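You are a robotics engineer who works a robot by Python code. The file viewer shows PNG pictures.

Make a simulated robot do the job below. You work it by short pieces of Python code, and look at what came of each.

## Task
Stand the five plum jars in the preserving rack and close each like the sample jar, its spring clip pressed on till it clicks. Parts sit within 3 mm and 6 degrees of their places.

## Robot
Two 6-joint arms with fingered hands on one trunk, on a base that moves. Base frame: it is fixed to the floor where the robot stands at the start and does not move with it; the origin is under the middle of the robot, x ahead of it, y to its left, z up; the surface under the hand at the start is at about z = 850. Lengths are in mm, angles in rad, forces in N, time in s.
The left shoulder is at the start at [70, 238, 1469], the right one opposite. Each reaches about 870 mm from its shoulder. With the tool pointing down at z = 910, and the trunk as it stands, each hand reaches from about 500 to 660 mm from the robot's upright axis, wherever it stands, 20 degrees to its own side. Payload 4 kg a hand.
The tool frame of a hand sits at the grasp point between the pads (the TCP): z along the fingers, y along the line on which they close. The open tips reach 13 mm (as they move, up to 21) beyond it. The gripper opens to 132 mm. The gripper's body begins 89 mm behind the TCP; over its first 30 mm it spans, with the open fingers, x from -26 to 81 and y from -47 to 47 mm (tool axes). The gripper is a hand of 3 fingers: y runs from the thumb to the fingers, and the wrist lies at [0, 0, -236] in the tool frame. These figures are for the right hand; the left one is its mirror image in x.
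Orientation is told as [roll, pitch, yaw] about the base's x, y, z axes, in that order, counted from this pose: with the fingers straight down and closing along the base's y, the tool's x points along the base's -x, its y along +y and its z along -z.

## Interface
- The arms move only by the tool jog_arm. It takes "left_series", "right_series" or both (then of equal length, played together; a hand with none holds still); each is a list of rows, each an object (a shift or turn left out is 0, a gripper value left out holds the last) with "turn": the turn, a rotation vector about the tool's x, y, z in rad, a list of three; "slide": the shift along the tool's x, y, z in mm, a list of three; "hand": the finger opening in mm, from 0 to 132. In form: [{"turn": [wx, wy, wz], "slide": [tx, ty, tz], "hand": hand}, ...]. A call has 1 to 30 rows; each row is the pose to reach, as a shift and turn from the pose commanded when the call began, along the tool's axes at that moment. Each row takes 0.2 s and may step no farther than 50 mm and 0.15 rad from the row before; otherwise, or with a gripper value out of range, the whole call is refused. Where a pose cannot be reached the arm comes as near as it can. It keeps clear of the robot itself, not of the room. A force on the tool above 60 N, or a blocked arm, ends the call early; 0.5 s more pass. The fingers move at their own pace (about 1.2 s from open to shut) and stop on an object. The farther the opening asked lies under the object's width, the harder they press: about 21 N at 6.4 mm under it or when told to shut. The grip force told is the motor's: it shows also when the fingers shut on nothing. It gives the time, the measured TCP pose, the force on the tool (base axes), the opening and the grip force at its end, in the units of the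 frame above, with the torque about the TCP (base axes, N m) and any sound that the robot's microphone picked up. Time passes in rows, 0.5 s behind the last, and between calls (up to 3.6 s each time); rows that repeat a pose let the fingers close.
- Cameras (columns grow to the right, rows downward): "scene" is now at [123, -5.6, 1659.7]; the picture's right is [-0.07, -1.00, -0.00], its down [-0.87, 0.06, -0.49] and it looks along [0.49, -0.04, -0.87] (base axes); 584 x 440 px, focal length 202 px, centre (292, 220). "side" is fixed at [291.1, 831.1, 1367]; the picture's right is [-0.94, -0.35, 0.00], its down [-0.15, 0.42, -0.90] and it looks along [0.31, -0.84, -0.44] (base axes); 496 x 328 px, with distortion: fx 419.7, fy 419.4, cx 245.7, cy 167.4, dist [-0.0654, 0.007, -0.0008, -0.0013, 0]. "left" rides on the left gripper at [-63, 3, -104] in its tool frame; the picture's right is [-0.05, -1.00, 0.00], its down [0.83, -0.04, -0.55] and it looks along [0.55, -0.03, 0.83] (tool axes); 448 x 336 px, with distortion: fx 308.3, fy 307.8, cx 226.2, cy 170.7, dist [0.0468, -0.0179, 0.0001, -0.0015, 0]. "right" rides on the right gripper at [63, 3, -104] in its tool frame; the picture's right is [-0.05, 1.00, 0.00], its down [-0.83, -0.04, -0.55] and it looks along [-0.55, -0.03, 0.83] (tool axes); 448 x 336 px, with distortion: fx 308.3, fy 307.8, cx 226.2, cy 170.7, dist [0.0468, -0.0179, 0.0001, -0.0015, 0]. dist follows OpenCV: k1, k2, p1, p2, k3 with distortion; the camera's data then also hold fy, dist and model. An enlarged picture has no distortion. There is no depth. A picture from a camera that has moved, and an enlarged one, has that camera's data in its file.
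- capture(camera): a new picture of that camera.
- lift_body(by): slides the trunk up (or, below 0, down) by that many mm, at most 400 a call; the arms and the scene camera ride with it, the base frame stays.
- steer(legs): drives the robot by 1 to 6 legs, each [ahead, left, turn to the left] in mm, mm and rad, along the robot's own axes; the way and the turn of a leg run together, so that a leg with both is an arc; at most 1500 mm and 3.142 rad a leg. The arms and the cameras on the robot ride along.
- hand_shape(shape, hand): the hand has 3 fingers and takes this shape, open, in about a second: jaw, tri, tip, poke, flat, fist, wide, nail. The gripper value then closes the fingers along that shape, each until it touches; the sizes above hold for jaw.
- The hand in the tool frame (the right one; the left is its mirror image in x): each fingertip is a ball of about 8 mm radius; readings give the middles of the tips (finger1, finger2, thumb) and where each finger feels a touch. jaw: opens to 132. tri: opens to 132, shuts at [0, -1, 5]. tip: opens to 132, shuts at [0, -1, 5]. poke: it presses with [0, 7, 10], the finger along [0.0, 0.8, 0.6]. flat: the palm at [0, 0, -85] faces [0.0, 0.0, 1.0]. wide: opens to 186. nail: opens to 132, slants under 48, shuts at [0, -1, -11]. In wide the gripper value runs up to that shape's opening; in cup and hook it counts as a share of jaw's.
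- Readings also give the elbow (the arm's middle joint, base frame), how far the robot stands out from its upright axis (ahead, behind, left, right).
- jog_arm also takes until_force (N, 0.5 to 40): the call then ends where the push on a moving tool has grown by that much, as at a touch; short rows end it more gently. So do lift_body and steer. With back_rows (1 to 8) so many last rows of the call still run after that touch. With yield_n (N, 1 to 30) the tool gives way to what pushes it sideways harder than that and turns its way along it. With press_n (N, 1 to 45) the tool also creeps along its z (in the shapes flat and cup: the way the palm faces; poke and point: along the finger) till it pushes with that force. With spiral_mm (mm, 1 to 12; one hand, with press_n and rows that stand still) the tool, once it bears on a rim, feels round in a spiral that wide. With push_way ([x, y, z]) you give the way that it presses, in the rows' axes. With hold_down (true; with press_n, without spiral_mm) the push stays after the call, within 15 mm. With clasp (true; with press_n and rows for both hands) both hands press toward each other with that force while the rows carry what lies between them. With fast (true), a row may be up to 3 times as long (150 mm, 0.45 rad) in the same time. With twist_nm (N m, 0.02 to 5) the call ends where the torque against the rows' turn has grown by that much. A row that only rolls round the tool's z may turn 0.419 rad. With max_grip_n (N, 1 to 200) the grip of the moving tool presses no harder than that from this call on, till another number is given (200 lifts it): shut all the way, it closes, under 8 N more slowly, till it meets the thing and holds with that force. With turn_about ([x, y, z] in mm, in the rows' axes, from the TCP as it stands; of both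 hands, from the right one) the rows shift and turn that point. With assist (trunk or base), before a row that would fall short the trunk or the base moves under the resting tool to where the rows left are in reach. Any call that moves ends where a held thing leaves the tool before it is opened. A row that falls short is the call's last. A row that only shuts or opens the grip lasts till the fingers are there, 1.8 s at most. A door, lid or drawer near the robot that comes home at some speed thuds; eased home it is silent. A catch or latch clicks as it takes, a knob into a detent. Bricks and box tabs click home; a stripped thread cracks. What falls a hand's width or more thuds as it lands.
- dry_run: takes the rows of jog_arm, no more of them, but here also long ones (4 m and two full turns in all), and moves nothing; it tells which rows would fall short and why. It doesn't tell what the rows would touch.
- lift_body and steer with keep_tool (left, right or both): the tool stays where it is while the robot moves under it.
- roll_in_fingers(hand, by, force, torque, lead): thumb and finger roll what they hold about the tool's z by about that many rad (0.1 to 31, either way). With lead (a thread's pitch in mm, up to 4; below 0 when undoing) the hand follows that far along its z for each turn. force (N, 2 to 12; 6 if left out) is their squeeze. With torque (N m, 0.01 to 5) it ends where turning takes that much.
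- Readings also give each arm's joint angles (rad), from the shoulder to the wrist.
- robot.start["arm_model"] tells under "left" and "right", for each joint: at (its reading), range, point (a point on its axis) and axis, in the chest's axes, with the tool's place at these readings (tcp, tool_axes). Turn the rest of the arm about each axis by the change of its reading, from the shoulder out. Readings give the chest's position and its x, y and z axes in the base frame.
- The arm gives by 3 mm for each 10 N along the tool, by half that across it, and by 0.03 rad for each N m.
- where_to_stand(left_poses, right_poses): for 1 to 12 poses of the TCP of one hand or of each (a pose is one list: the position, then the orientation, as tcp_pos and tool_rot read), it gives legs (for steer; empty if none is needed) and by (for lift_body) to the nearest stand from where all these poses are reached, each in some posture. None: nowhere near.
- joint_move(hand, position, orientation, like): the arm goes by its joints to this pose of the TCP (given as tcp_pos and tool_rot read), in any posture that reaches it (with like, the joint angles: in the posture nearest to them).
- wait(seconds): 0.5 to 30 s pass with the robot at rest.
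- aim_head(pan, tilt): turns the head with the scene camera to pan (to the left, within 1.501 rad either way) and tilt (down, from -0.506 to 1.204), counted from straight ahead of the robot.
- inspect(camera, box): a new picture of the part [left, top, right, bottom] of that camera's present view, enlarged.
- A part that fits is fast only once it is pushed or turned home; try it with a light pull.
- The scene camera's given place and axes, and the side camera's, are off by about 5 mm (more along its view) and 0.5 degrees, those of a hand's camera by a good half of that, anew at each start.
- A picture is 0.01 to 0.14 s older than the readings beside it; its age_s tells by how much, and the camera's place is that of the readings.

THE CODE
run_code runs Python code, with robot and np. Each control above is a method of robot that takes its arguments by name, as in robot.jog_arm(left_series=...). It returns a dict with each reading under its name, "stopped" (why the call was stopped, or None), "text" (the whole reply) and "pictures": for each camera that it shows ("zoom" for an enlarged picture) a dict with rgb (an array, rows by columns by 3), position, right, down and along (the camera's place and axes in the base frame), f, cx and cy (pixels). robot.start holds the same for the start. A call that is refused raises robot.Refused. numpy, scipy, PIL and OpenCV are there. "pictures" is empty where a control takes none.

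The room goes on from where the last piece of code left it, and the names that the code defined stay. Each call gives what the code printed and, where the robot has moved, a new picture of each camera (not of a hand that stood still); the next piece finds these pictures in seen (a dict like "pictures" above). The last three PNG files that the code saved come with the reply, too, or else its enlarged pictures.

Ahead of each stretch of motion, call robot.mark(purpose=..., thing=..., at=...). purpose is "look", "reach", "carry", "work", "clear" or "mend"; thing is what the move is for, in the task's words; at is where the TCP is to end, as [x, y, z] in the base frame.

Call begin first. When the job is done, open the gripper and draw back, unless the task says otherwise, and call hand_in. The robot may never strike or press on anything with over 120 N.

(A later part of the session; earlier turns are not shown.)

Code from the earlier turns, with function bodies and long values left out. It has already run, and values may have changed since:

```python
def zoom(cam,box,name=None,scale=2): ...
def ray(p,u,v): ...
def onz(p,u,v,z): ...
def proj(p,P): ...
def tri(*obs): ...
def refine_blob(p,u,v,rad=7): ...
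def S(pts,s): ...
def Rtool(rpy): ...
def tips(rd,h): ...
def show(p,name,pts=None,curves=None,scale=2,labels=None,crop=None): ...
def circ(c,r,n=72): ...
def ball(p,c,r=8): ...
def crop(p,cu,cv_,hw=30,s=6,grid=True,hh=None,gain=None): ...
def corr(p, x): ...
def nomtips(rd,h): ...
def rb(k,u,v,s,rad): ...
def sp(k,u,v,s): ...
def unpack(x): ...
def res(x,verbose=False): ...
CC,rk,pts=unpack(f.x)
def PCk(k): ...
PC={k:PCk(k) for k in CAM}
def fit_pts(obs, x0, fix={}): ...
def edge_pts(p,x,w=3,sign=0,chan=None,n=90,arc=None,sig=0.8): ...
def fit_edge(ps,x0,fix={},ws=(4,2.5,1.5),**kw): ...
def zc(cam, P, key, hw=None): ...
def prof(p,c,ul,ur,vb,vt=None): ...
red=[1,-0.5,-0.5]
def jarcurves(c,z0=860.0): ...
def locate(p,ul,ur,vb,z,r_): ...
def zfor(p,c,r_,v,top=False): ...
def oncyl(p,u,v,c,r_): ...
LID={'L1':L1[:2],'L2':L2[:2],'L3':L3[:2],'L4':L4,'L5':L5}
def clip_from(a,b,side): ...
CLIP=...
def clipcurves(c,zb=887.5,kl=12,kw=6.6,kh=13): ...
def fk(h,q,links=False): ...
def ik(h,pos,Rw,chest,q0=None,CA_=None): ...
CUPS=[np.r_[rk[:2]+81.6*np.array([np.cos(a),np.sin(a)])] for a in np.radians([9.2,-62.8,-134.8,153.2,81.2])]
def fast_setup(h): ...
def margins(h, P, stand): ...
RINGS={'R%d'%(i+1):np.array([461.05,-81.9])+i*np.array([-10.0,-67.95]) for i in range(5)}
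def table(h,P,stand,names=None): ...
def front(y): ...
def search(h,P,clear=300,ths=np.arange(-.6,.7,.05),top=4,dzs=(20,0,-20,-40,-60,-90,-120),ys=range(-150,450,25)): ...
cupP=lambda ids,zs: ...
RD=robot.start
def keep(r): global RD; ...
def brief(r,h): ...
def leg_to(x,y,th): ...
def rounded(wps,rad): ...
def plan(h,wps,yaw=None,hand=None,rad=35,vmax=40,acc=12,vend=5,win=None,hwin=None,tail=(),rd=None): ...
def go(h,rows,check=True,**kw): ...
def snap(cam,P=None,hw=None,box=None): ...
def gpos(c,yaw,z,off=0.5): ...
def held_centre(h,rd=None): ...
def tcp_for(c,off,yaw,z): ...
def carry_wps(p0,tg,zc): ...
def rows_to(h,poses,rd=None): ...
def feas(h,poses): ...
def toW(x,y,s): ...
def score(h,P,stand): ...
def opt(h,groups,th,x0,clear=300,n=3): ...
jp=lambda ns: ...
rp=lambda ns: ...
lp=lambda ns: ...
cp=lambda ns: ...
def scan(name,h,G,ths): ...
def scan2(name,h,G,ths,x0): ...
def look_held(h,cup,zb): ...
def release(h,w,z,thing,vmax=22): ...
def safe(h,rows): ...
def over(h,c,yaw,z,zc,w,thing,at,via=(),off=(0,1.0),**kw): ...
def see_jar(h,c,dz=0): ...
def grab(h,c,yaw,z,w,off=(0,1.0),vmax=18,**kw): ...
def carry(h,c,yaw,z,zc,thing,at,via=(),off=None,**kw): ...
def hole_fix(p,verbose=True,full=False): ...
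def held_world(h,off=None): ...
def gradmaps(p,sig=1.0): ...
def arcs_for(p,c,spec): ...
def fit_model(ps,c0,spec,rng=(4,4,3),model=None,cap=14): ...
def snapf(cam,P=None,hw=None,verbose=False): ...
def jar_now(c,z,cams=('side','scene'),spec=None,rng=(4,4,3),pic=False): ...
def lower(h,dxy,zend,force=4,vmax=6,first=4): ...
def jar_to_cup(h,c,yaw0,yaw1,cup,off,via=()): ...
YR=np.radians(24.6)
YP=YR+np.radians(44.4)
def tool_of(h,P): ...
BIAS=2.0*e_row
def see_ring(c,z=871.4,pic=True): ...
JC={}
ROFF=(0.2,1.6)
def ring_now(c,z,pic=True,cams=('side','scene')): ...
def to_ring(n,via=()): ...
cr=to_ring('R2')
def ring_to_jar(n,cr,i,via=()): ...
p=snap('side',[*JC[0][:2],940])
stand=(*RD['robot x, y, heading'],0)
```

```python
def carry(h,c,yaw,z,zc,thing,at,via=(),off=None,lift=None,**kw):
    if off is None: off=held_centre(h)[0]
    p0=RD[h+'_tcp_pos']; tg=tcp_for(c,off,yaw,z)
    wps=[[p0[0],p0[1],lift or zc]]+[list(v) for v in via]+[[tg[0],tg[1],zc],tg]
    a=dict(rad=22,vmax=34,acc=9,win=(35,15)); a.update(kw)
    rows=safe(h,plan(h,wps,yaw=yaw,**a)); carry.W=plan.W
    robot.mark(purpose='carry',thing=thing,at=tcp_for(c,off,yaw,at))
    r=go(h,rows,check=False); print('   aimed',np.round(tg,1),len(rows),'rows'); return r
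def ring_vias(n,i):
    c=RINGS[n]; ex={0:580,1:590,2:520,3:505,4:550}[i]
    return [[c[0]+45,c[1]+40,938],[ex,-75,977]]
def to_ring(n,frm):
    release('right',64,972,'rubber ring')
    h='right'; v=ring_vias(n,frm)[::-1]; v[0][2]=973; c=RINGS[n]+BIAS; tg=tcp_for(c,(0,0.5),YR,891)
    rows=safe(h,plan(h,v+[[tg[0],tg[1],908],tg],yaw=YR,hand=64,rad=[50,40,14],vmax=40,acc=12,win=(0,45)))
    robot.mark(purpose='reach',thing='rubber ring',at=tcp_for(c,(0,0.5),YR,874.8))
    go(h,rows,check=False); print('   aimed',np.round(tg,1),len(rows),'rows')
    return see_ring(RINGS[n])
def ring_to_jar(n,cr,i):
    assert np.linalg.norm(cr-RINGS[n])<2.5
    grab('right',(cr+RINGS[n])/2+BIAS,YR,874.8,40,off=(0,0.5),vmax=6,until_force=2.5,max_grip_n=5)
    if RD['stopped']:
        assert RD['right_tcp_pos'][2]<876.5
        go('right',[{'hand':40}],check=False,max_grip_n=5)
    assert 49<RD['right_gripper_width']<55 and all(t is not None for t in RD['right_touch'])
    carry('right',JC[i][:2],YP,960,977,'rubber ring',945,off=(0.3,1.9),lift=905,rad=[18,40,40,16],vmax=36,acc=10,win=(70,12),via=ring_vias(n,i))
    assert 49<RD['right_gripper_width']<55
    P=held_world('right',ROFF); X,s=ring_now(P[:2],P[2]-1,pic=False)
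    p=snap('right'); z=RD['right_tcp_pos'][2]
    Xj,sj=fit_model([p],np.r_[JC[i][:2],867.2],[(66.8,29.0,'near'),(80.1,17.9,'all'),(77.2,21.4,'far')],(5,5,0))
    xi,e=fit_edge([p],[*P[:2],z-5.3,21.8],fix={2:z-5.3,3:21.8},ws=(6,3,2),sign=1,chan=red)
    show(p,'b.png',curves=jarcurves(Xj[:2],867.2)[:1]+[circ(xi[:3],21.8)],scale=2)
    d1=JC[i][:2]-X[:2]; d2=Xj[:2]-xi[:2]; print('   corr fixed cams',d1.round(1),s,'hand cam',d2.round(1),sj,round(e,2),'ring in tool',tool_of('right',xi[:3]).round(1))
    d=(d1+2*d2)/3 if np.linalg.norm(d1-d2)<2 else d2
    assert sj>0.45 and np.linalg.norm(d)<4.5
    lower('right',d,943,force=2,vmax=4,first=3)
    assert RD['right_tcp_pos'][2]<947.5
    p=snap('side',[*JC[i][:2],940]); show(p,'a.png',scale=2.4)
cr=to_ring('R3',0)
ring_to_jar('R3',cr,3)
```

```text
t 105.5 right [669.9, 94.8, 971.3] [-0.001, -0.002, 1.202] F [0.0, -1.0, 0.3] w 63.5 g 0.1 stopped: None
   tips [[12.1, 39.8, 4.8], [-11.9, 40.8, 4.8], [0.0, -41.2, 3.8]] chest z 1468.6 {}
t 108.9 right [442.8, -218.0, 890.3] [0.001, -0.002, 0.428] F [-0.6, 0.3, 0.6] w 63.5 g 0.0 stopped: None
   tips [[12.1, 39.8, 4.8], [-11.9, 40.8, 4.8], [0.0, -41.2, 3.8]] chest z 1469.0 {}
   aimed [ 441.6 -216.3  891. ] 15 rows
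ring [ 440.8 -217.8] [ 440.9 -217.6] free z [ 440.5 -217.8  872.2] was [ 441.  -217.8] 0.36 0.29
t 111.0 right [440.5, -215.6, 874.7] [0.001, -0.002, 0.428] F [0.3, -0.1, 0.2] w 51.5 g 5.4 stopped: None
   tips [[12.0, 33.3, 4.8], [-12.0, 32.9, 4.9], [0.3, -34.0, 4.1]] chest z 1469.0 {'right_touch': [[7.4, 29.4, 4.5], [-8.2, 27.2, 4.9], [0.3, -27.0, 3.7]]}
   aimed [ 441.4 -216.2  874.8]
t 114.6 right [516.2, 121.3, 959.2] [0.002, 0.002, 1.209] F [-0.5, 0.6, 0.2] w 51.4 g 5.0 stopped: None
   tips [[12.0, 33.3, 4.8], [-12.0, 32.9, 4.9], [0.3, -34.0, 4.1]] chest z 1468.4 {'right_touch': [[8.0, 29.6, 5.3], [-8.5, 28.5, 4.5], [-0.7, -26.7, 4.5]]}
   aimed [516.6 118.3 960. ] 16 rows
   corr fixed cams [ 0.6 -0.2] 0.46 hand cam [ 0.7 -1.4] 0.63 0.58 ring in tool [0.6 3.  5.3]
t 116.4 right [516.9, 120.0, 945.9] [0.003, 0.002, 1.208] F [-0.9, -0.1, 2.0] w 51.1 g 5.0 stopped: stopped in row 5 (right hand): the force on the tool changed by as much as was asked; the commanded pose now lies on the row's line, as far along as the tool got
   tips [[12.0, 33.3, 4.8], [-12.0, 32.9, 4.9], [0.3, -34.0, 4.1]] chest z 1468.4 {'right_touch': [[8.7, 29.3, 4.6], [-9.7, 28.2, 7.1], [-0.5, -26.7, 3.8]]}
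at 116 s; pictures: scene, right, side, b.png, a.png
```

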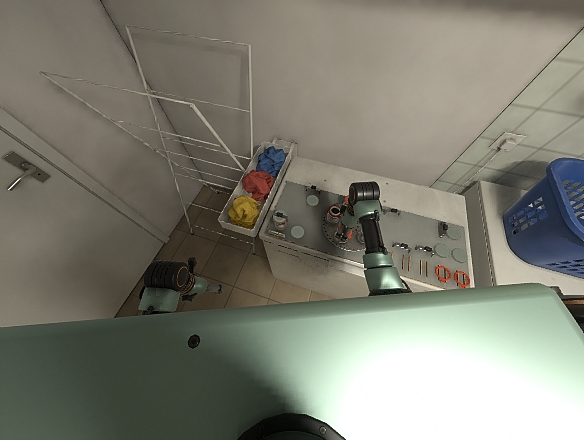

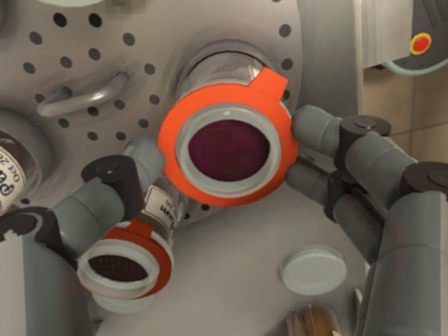

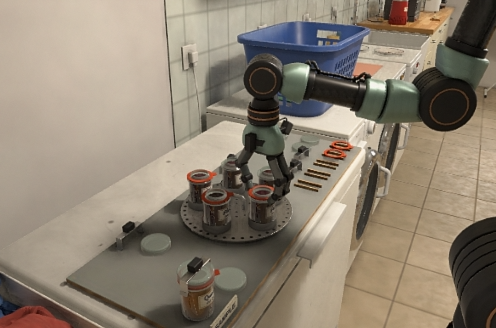

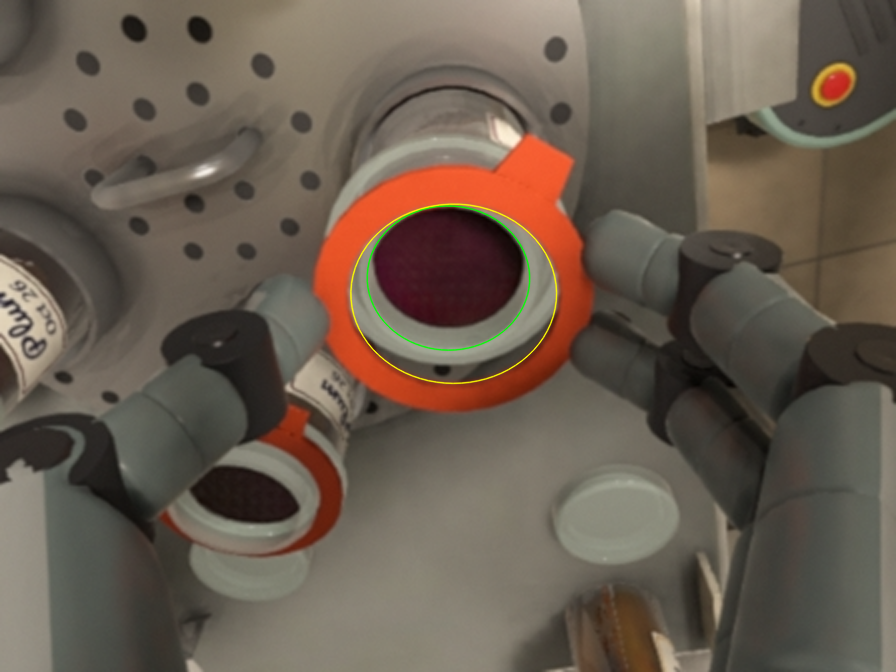

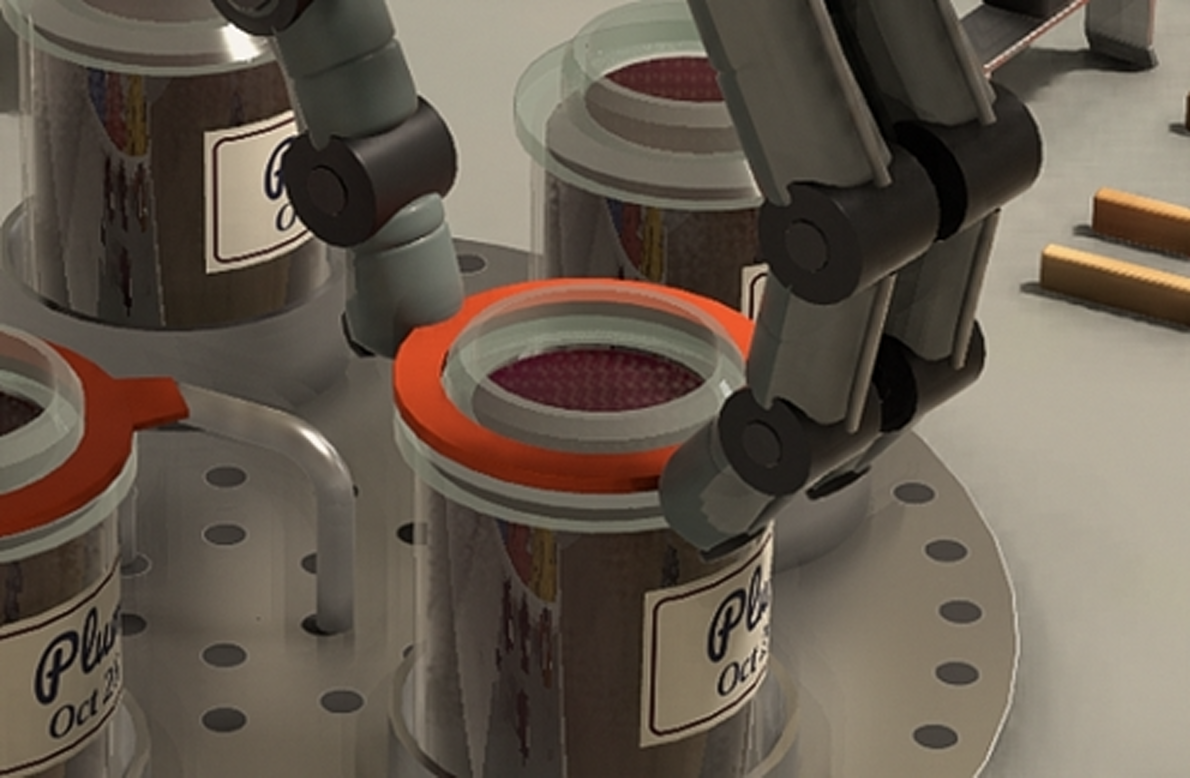

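```python
cr=to_ring('R4',3)
p=snap('side',[*JC[3][:2],930],70); show(p,'c.png',scale=2.4)
ring_to_jar('R4',cr,1)
```

```text
t 118.5 right [517.5, 119.3, 971.2] [0.0, 0.002, 1.208] F [-0.2, -0.2, -0.2] w 62.9 g 0.2 stopped: None
   tips [[12.0, 39.2, 4.8], [-12.0, 39.5, 4.8], [0.1, -41.6, 3.9]] chest z 1468.4 {}
t 122.0 right [428.9, -284.7, 892.7] [-0.001, 0.0, 0.425] F [0.3, 0.6, -0.8] w 62.9 g 0.0 stopped: None
   tips [[12.0, 39.2, 4.8], [-12.0, 39.5, 4.8], [0.1, -41.6, 3.9]] chest z 1468.3 {}
   aimed [ 431.6 -284.2  891. ] 15 rows
ring [ 430.4 -286.6] [ 430.7 -286.3] free z [ 429.9 -286.6  873.1] was [ 431.  -285.8] 0.41 0.26
t 123.6 right [432.7, -286.2, 873.9] [0.001, 0.0, 0.425] F [0.1, 0.0, 1.4] w 63.2 g 0.1 stopped: stopped in row 4 (right hand): the force on the tool changed by as much as was asked; the commanded pose now lies on the row's line, as far along as the tool got
   tips [[12.0, 39.2, 4.8], [-12.0, 39.5, 4.8], [0.1, -41.6, 3.9]] chest z 1468.3 {'right_touch': [None, [-12.4, 41.2, 14.4], None]}
   aimed [ 431.3 -284.6  874.8]
t 125.1 right [432.7, -285.4, 875.2] [-0.001, 0.002, 0.425] F [0.0, -1.0, 0.3] w 51.5 g 5.4 stopped: None
   tips [[12.9, 33.0, 5.7], [-11.7, 32.5, 5.5], [-0.2, -34.1, 3.8]] chest z 1468.3 {'left_mean force': [0.18, 0.13, 0.14], 'right_mean force': [-0.31, -0.13, 0.94], 'right_touch': [[9.1, 29.5, 5.8], [-8.9, 29.9, 7.9], [0.0, -26.9, 3.8]]}
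t 128.7 right [622.5, 10.8, 962.0] [-0.002, -0.003, 1.21] F [-1.2, 0.0, -0.5] w 51.6 g 5.2 stopped: None
   tips [[12.9, 33.0, 5.7], [-11.7, 32.5, 5.5], [-0.2, -34.1, 3.8]] chest z 1467.6 {'right_touch': [[8.7, 28.6, 5.0], [-7.8, 27.7, 4.7], [0.5, -27.4, 4.8]]}
   aimed [625.1   9.6 960. ] 16 rows
   corr fixed cams [2.4 0. ] 0.51 hand cam [ 2.7 -0.1] 0.59 0.55 ring in tool [-0.4  1.6  5.3]
t 130.6 right [624.5, 11.7, 943.8] [-0.002, -0.003, 1.21] F [-0.3, 0.5, 1.4] w 50.9 g 5.2 stopped: stopped in row 6 (right hand): the force on the tool changed by as much as was asked; the commanded pose now lies on the row's line, as far along as the tool got
   tips [[12.9, 33.0, 5.7], [-11.7, 32.5, 5.5], [-0.2, -34.1, 3.8]] chest z 1467.5 {'right_touch': [[8.9, 28.0, 5.2], [-7.6, 27.0, 5.2], [-0.2, -28.3, 4.2]]}
at 131 s; pictures: scene, right, side, c.png, b.png, a.png
```

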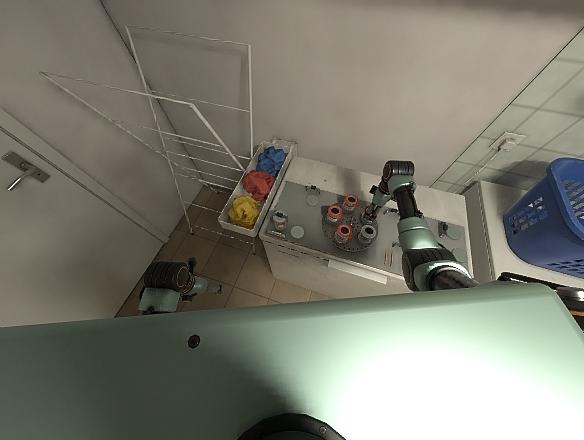

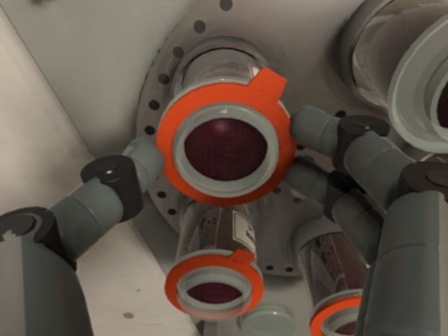

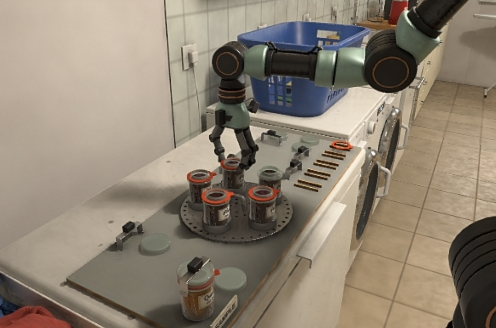

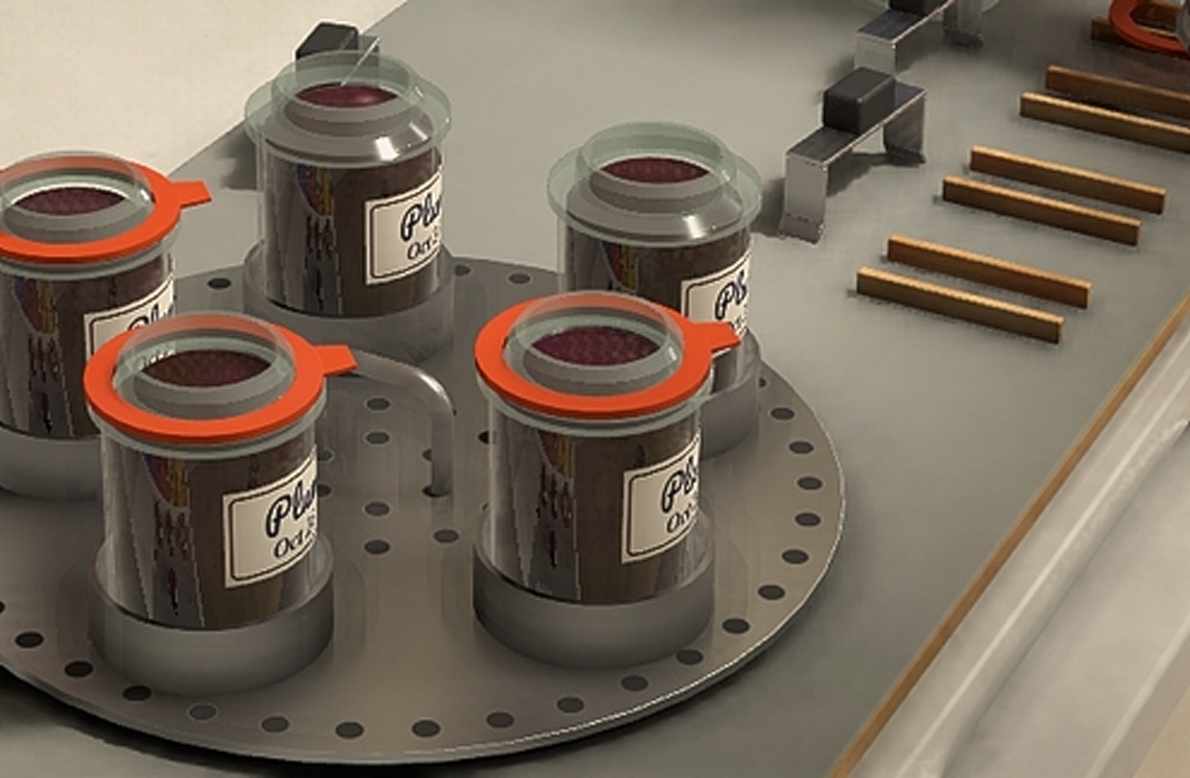

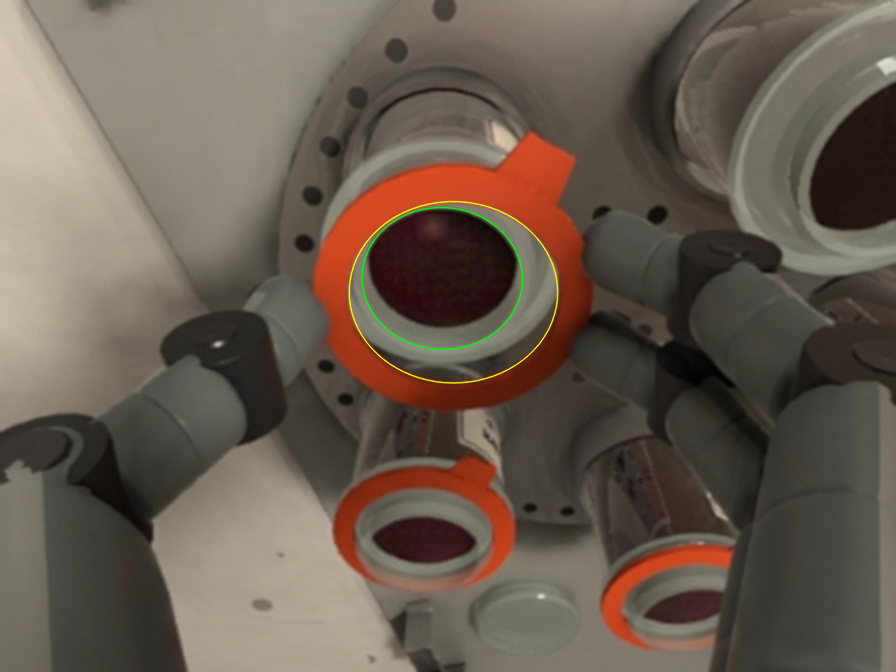

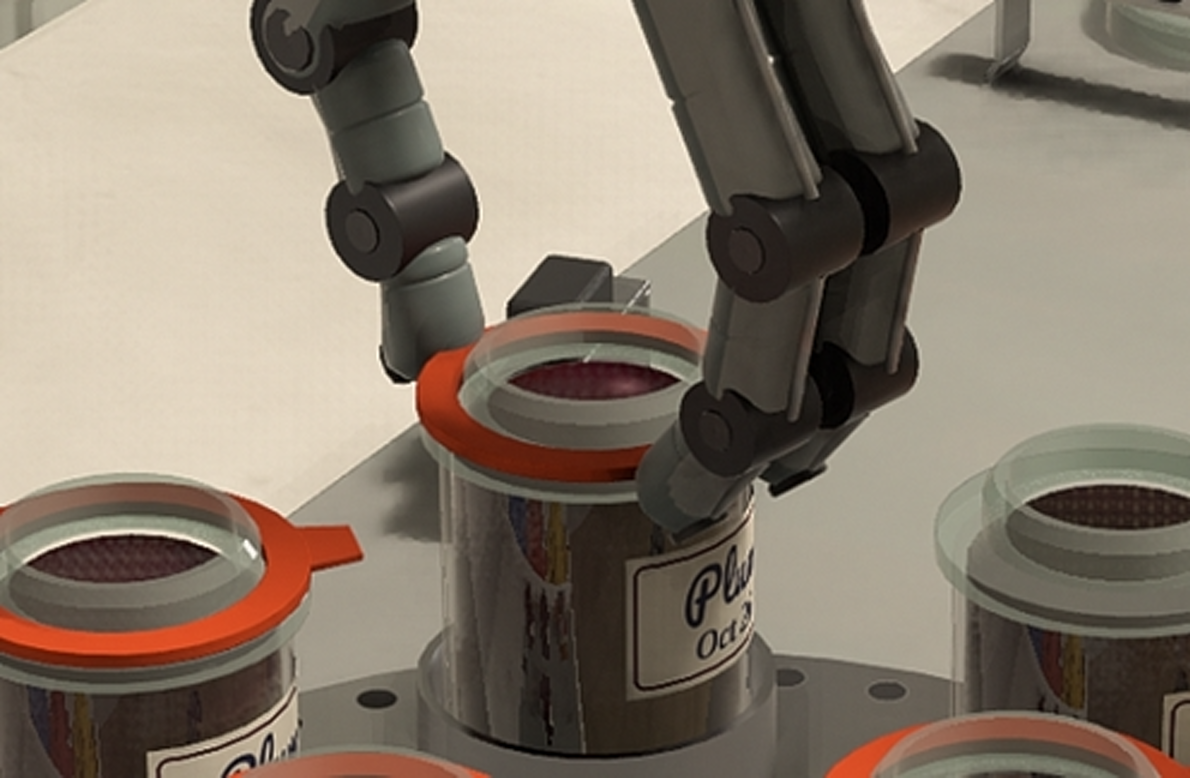

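```python
cr=to_ring('R5',1)
ring_to_jar('R5',cr,2)
```

```text
t 133.3 right [624.7, 10.1, 971.2] [-0.002, -0.005, 1.208] F [-0.4, -0.7, -0.1] w 63.6 g 0.0 stopped: None
   tips [[11.8, 40.6, 6.0], [-12.1, 40.6, 5.0], [0.2, -41.2, 4.1]] chest z 1467.6 {}
t 137.3 right [422.7, -354.3, 892.6] [0.001, 0.002, 0.439] F [0.1, 1.1, 0.5] w 63.6 g 0.0 stopped: None
   tips [[11.8, 40.6, 6.0], [-12.1, 40.6, 5.0], [0.2, -41.2, 4.1]] chest z 1468.2 {}
   aimed [ 421.6 -352.2  891. ] 15 rows
ring [ 420.5 -355.1] [ 420.7 -354.8] free z [ 420.5 -354.9  871.7] was [ 421.  -353.7] 0.35 0.29
t 139.5 right [421.3, -350.8, 875.2] [0.002, 0.002, 0.428] F [-0.7, -0.6, 0.3] w 51.3 g 5.1 stopped: None
   tips [[11.4, 34.7, 5.2], [-11.7, 33.0, 4.3], [0.2, -33.8, 4.1]] chest z 1468.2 {'right_touch': [[10.7, 28.8, 4.2], [-7.1, 27.3, 5.0], [-0.4, -26.8, 3.5]]}
   aimed [ 421.3 -352.8  874.8]
t 143.9 right [531.1, 20.6, 959.8] [-0.002, -0.004, 1.196] F [-1.1, 0.0, -0.6] w 50.5 g 5.4 stopped: None
   tips [[11.9, 34.4, 5.7], [-11.7, 33.0, 4.3], [0.2, -33.8, 4.1]] chest z 1467.8 {'right_touch': [[10.7, 28.9, 4.4], [-8.1, 27.0, 5.0], [0.5, -27.0, 3.9]]}
   aimed [530.9  22.5 960. ] 17 rows
   corr fixed cams [-0.9  3.4] 0.53 hand cam [-0.3  3.5] 0.59 0.48 ring in tool [1.1 2.  5.3]
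t 145.8 right [531.4, 26.2, 944.1] [-0.002, -0.004, 1.196] F [-0.9, -0.5, -0.6] w 50.2 g 5.0 stopped: stopped in row 5 (right hand): the force on the tool changed by as much as was asked; the commanded pose now lies on the row's line, as far along as the tool got
   tips [[11.9, 34.4, 5.7], [-12.5, 32.7, 5.0], [-0.9, -32.5, 3.6]] chest z 1467.7 {'right_touch': [[11.5, 28.8, 6.3], [-8.8, 26.6, 6.8], [0.1, -27.3, 4.0]]}
at 146 s; pictures: scene, right, side, b.png, a.png
```

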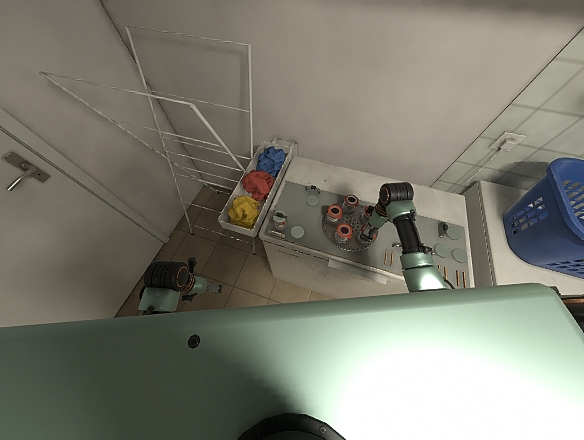

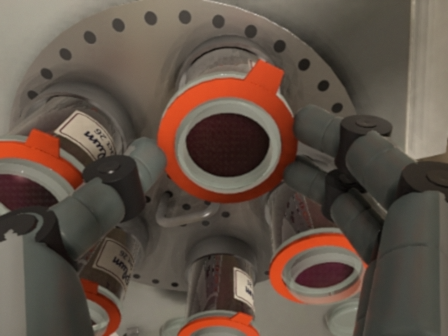

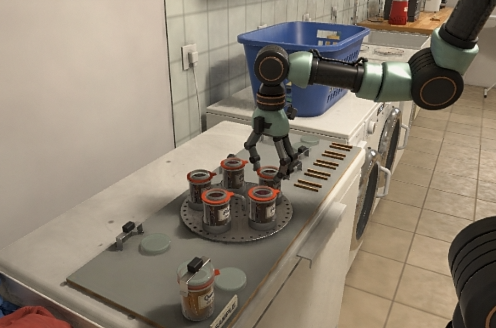

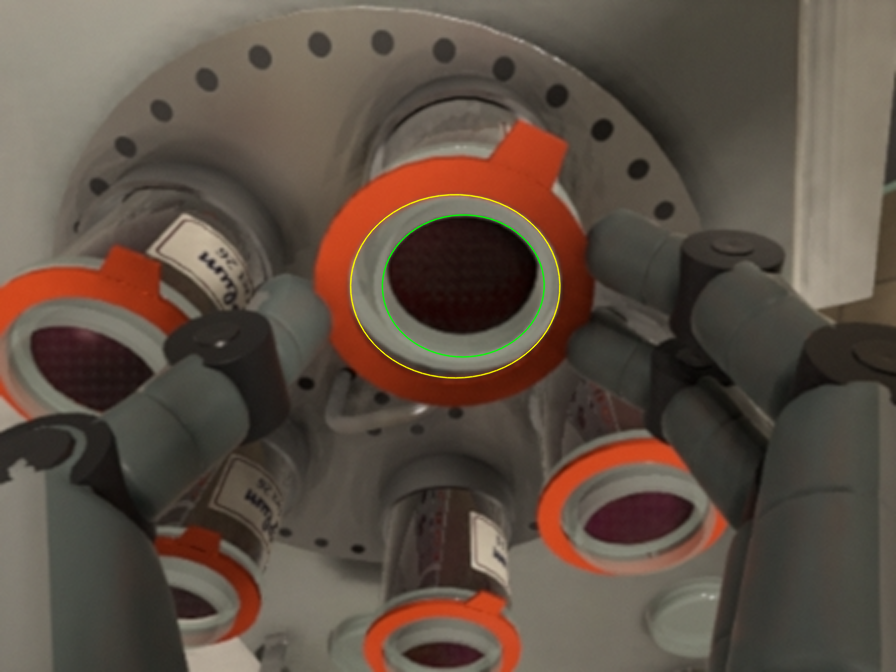

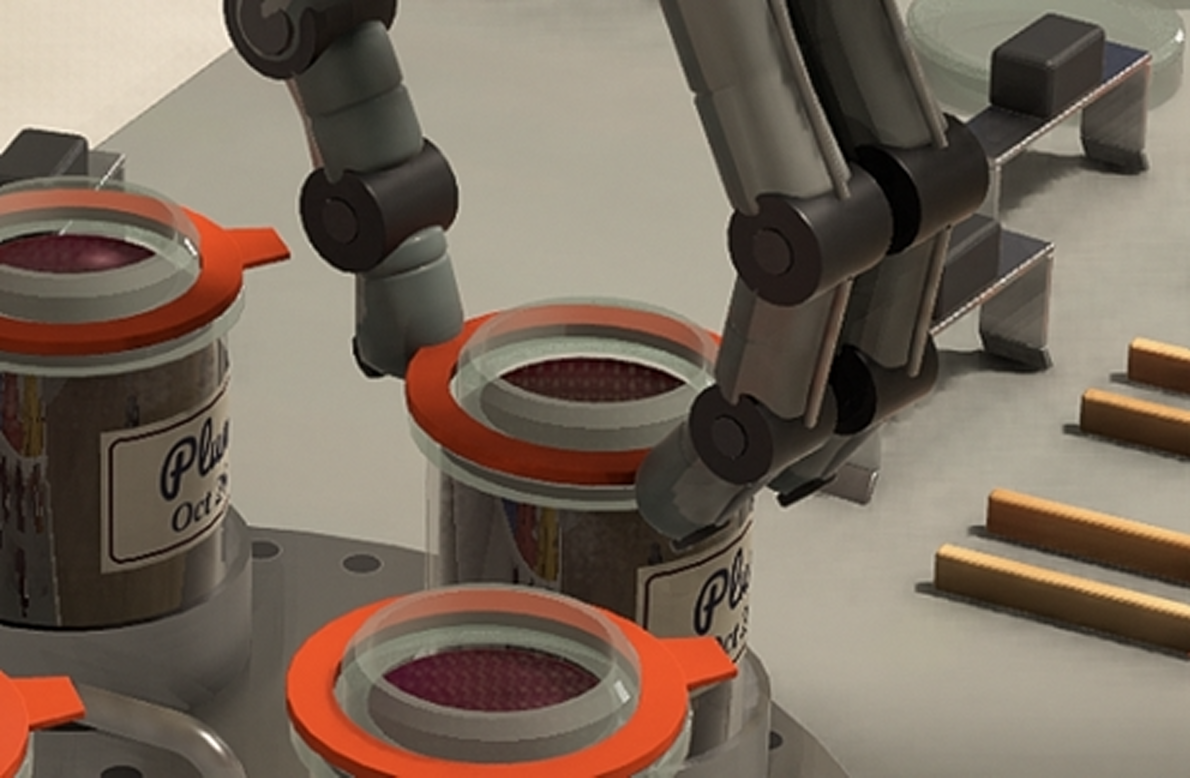

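```python
p=snap('scene',box=[120,120,360,300]); show(p,'a.png',scale=2,curves=[circ([71,356,150],290),circ([199,709,944],90)])
print('sign',[onz(PC['samp'],u/2,v/2,z).round() for u,v,z in ((783,452,860.7),(783,388,882),(578,640,882))])
GCc=lp((4,5))+cp((5,1))+cupP((3,4),(950,1005))+[[*CLIP['C1'][:2],990],[*CLIP['C5'][:2],1000],[*LID['L4'],975]]
for s in ((71,356,.4),(85,365,.38),(90,370,.35),(80,345,.42),(95,380,.35),(90,355,.4)): print(s,score('right',GCc,(*s,0)).round(2))
```

```text
sign [array([480., 350., 861.]), array([478., 353., 882.]), array([490., 427., 882.])]
(71, 356, 0.4) [0.21 0.19 0.39 0.46 0.2  0.37 0.2  0.26 0.44 0.22 0.37 0.24 0.17 0.32
 0.16]
(85, 365, 0.38) [0.18 0.15 0.44 0.44 0.27 0.42 0.23 0.25 0.43 0.19 0.36 0.24 0.16 0.3
 0.12]
(90, 370, 0.35) [0.13 0.09 0.43 0.44 0.26 0.41 0.23 0.28 0.48 0.25 0.35 0.22 0.19 0.3
 0.04]
(80, 345, 0.42) [0.17 0.15 0.44 0.44 0.27 0.42 0.29 0.21 0.44 0.2  0.37 0.25 0.12 0.3
 0.11]
(95, 380, 0.35) [0.17 0.14 0.46 0.43 0.3  0.44 0.22 0.26 0.42 0.17 0.36 0.24 0.17 0.28
 0.11]
(90, 355, 0.4) [0.15 0.12 0.46 0.43 0.31 0.44 0.3  0.21 0.43 0.18 0.37 0.25 0.12 0.28
 0.08]
at 146 s; pictures: a.png
```

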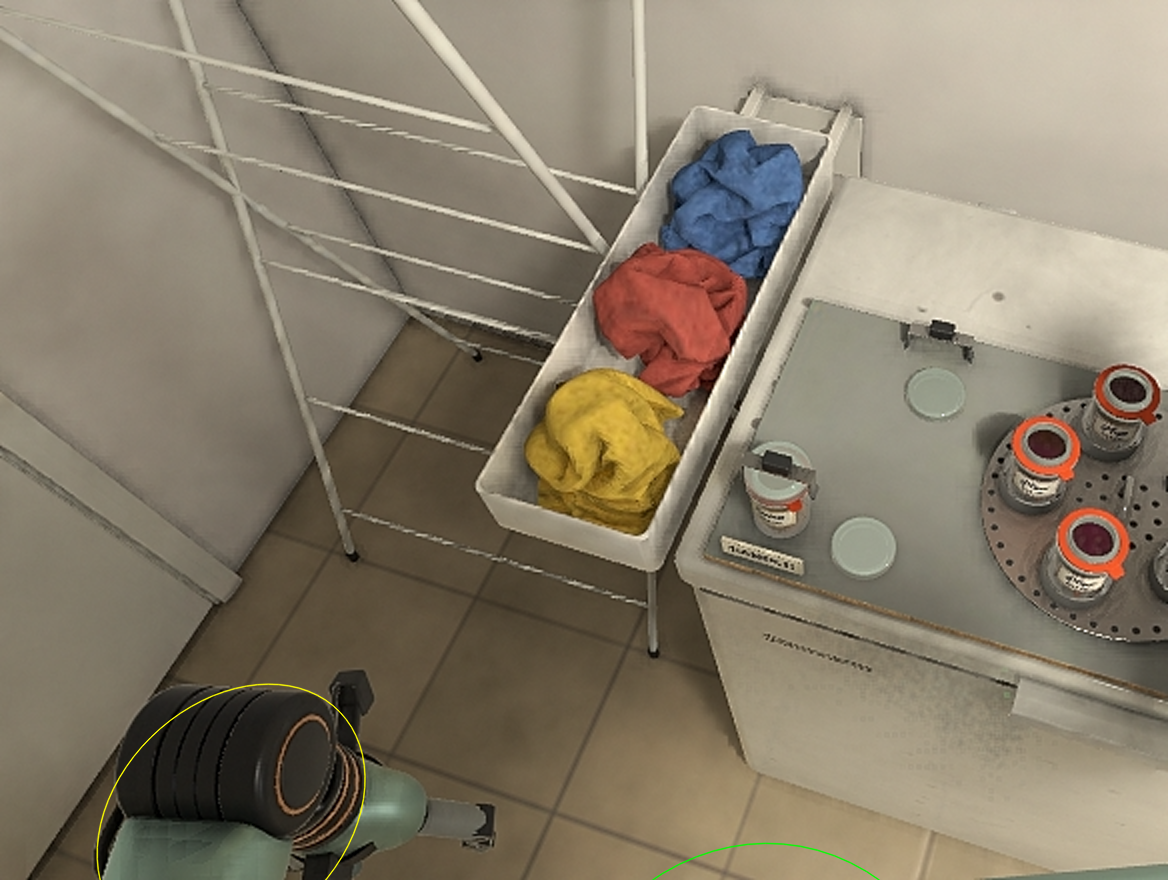

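```python
release('right',64,982,'rubber ring')
robot.mark(purpose='reach',thing='lid',at=[*LID['L4'].tolist(),874.8])
r=keep(robot.steer(legs=[leg_to(75,358,0.4)])); brief(r,'right'); print(r['robot x, y, heading'])
for yy in (90,85,80): print(yy,[feas('right',[[*LID['L4'],z,np.radians(yy)]])[1][:120] for z in (875,930,980)])
LSPEC=[(0,29.0,'near'),(10.0,29.0,'far'),(11.3,27.6,'near')]
def lid_now(c,z=860.7,cams=('side','scene'),rng=(4,4,0),pic=False):
    ps=[snapf(k,[c[0],c[1],z+6]) if k!='right' else snap(k) for k in cams]
    X,s=fit_model(ps,np.array([c[0],c[1],z],float),LSPEC,rng,cap=10)
    if pic:
        for p,n in zip(ps,'acb'): show(p,n+'.png',curves=[circ(X+[0,0,d],r_) for d,r_,_ in LSPEC],scale=2.2)
    return X,s
print(lid_now(LID['L5']),LID['L5']); print(lid_now(LID['L4'],pic=True),LID['L4'])
p=snap('side',[*rk[:2],930],70); show(p,'b.png',scale=2.4)
```

```text
t 147.8 right [532.4, 24.8, 982.7] [-0.004, -0.004, 1.196] F [-0.6, -0.5, -1.0] w 63.2 g 0.0 stopped: None
   tips [[12.3, 40.7, 5.1], [-12.5, 39.2, 4.8], [0.1, -40.4, 3.8]] chest z 1467.8 {}
t 149.8 right [614.8, 216.9, 981.1] [-0.001, 0.004, 1.352] F [-0.2, -0.1, -0.3] w 63.2 g 0.0 stopped: None
   tips [[12.3, 40.7, 5.1], [-12.5, 39.2, 4.8], [0.1, -40.4, 3.8]] chest z 1467.9 {}
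[73.6, 354.7, 0.402]
90 ['every row is in reach', 'every row is in reach', 'every row is in reach']
85 ['every row is in reach', 'every row is in reach', 'every row is in reach']
80 ['every row is in reach', 'every row is in reach', 'every row is in reach']
(array([686.36356339, 260.26046884, 860.7       ]), 0.62) [686.73856339 259.76046884]
(array([511.52470015, 304.35419996, 860.7       ]), 0.66) [510.89970015 304.10419996]
at 150 s; pictures: scene, right, left, side, a.png, c.png, b.png
```

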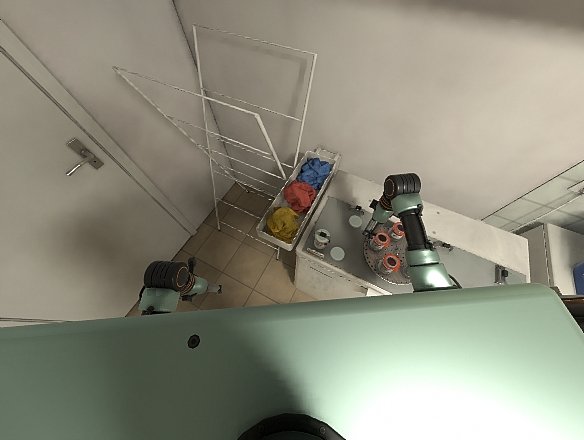

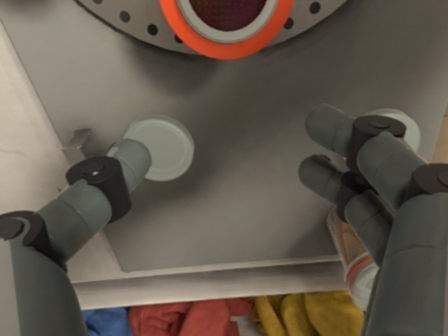

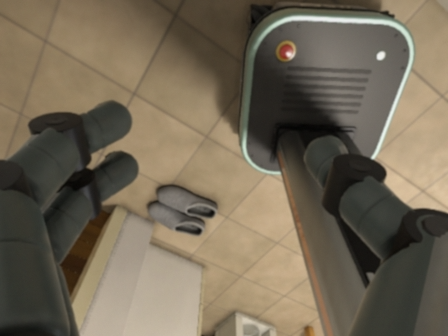

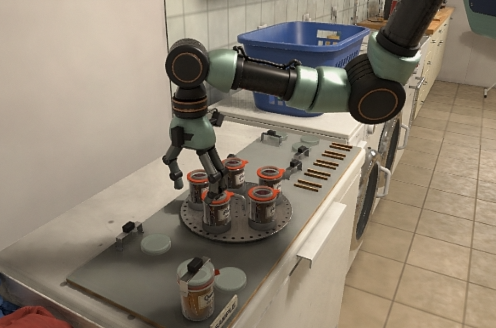

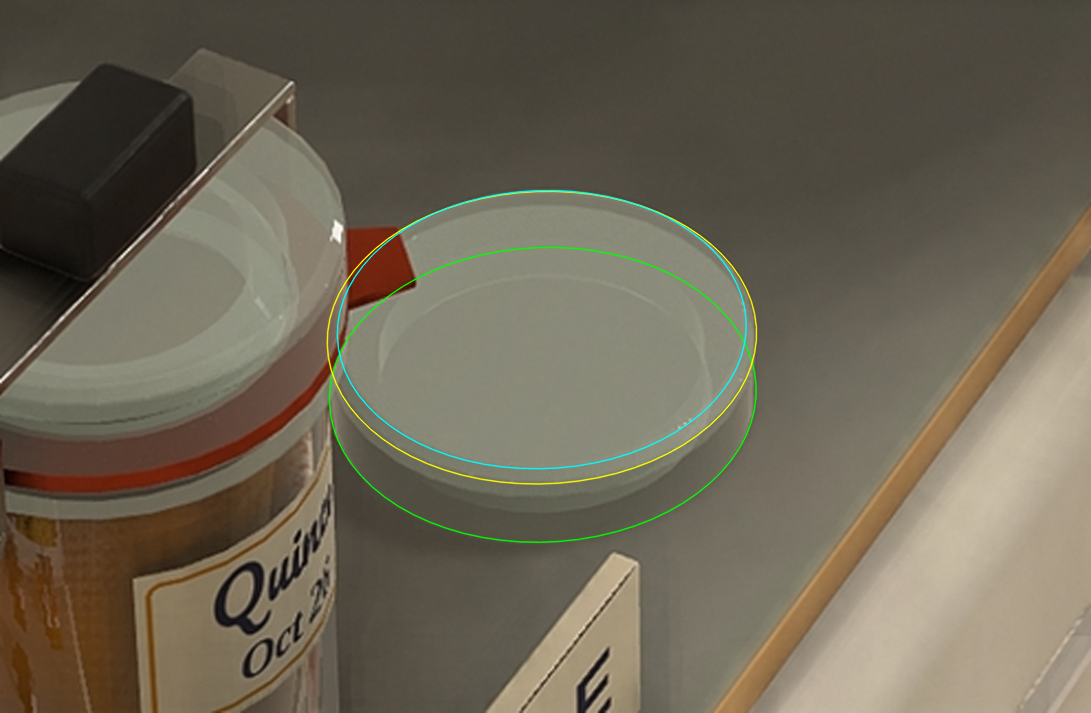

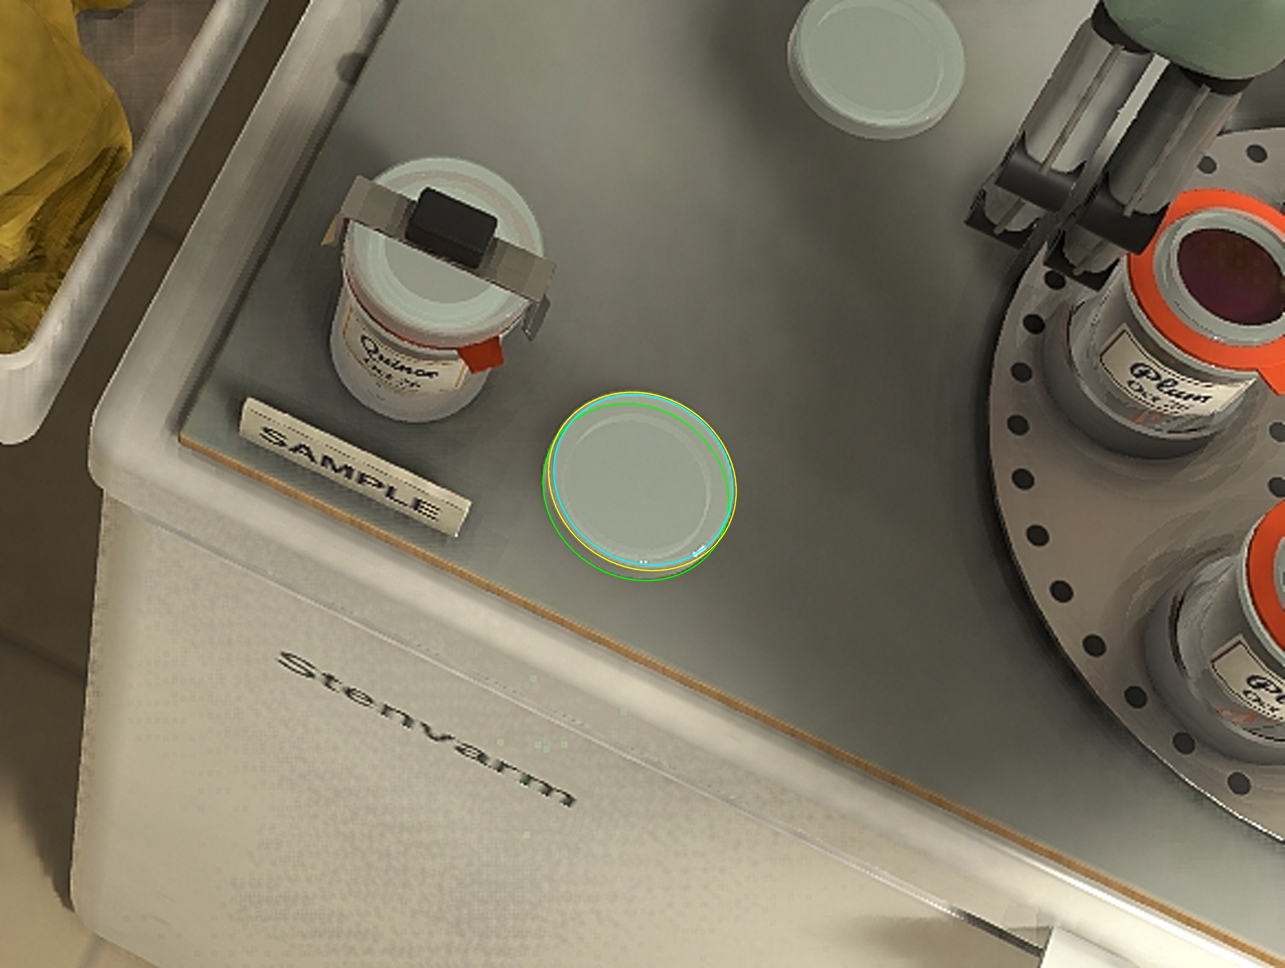

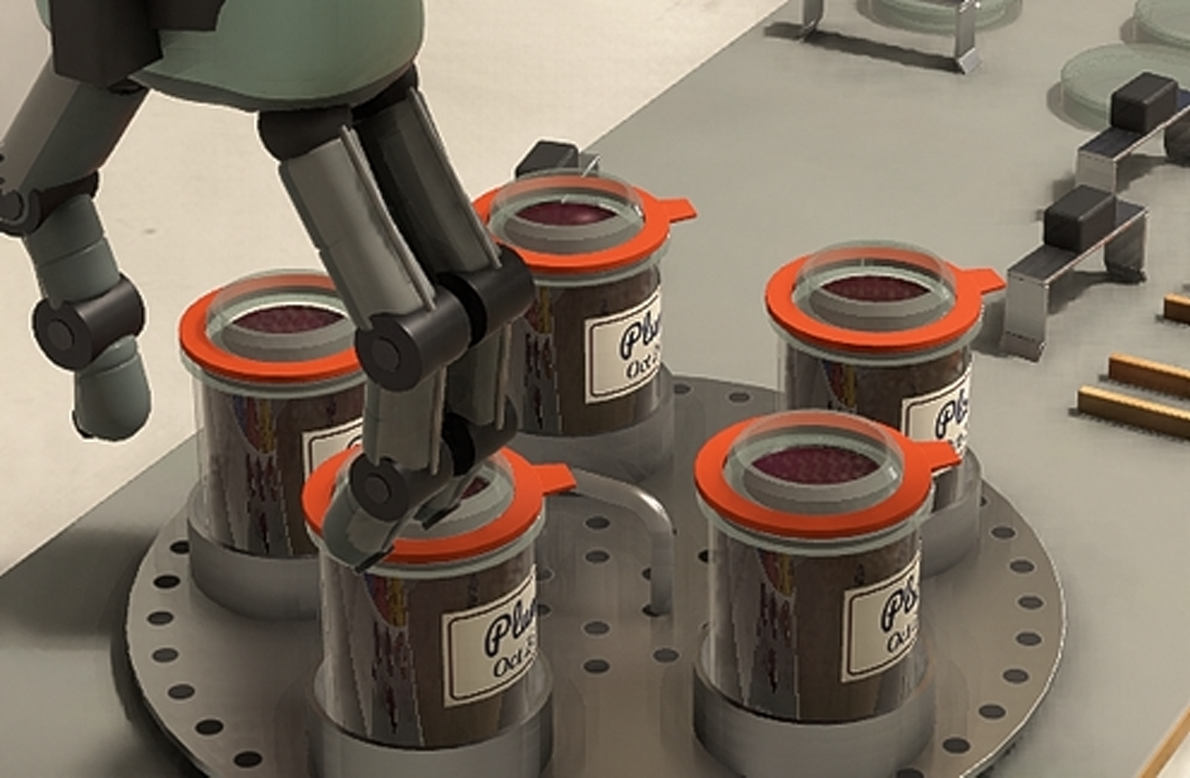

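```python
LID['L4']=np.array([511.3,304.3]); LID['L5']=np.array([686.5,260.1])
yl=np.radians(85)
over('right',LID['L4'],yl,892,981,68,'lid',874.8,off=(0,1.2),rad=50,win=(0,60))
def see_lid(c):
    p=snap('right'); X,s=fit_model([p],np.r_[c,860.7],LSPEC,(5,5,0),cap=8); print('lid by hand cam',X[:2].round(1),s,'was',np.round(c,1))
    show(p,'b.png',curves=[circ(X+[0,0,d],r_) for d,r_,_ in LSPEC],scale=2); return X[:2]
cl=see_lid(LID['L4'])
p=snap('side',[*LID['L4'],920],70); show(p,'a.png',scale=2)
```

```text
t 152.6 right [514.5, 306.2, 892.2] [-0.002, 0.002, 1.477] F [-0.7, 0.3, -0.4] w 67.0 g 0.3 stopped: None
   tips [[11.7, 42.6, 5.2], [-11.8, 41.5, 5.5], [0.5, -42.7, 3.5]] chest z 1467.7 {}
   aimed [512.5 304.2 892. ] 9 rows
lid by hand cam [510.4 307.4] 0.69 was [511.3 304.3]
at 153 s; pictures: scene, right, side, b.png, a.png
```

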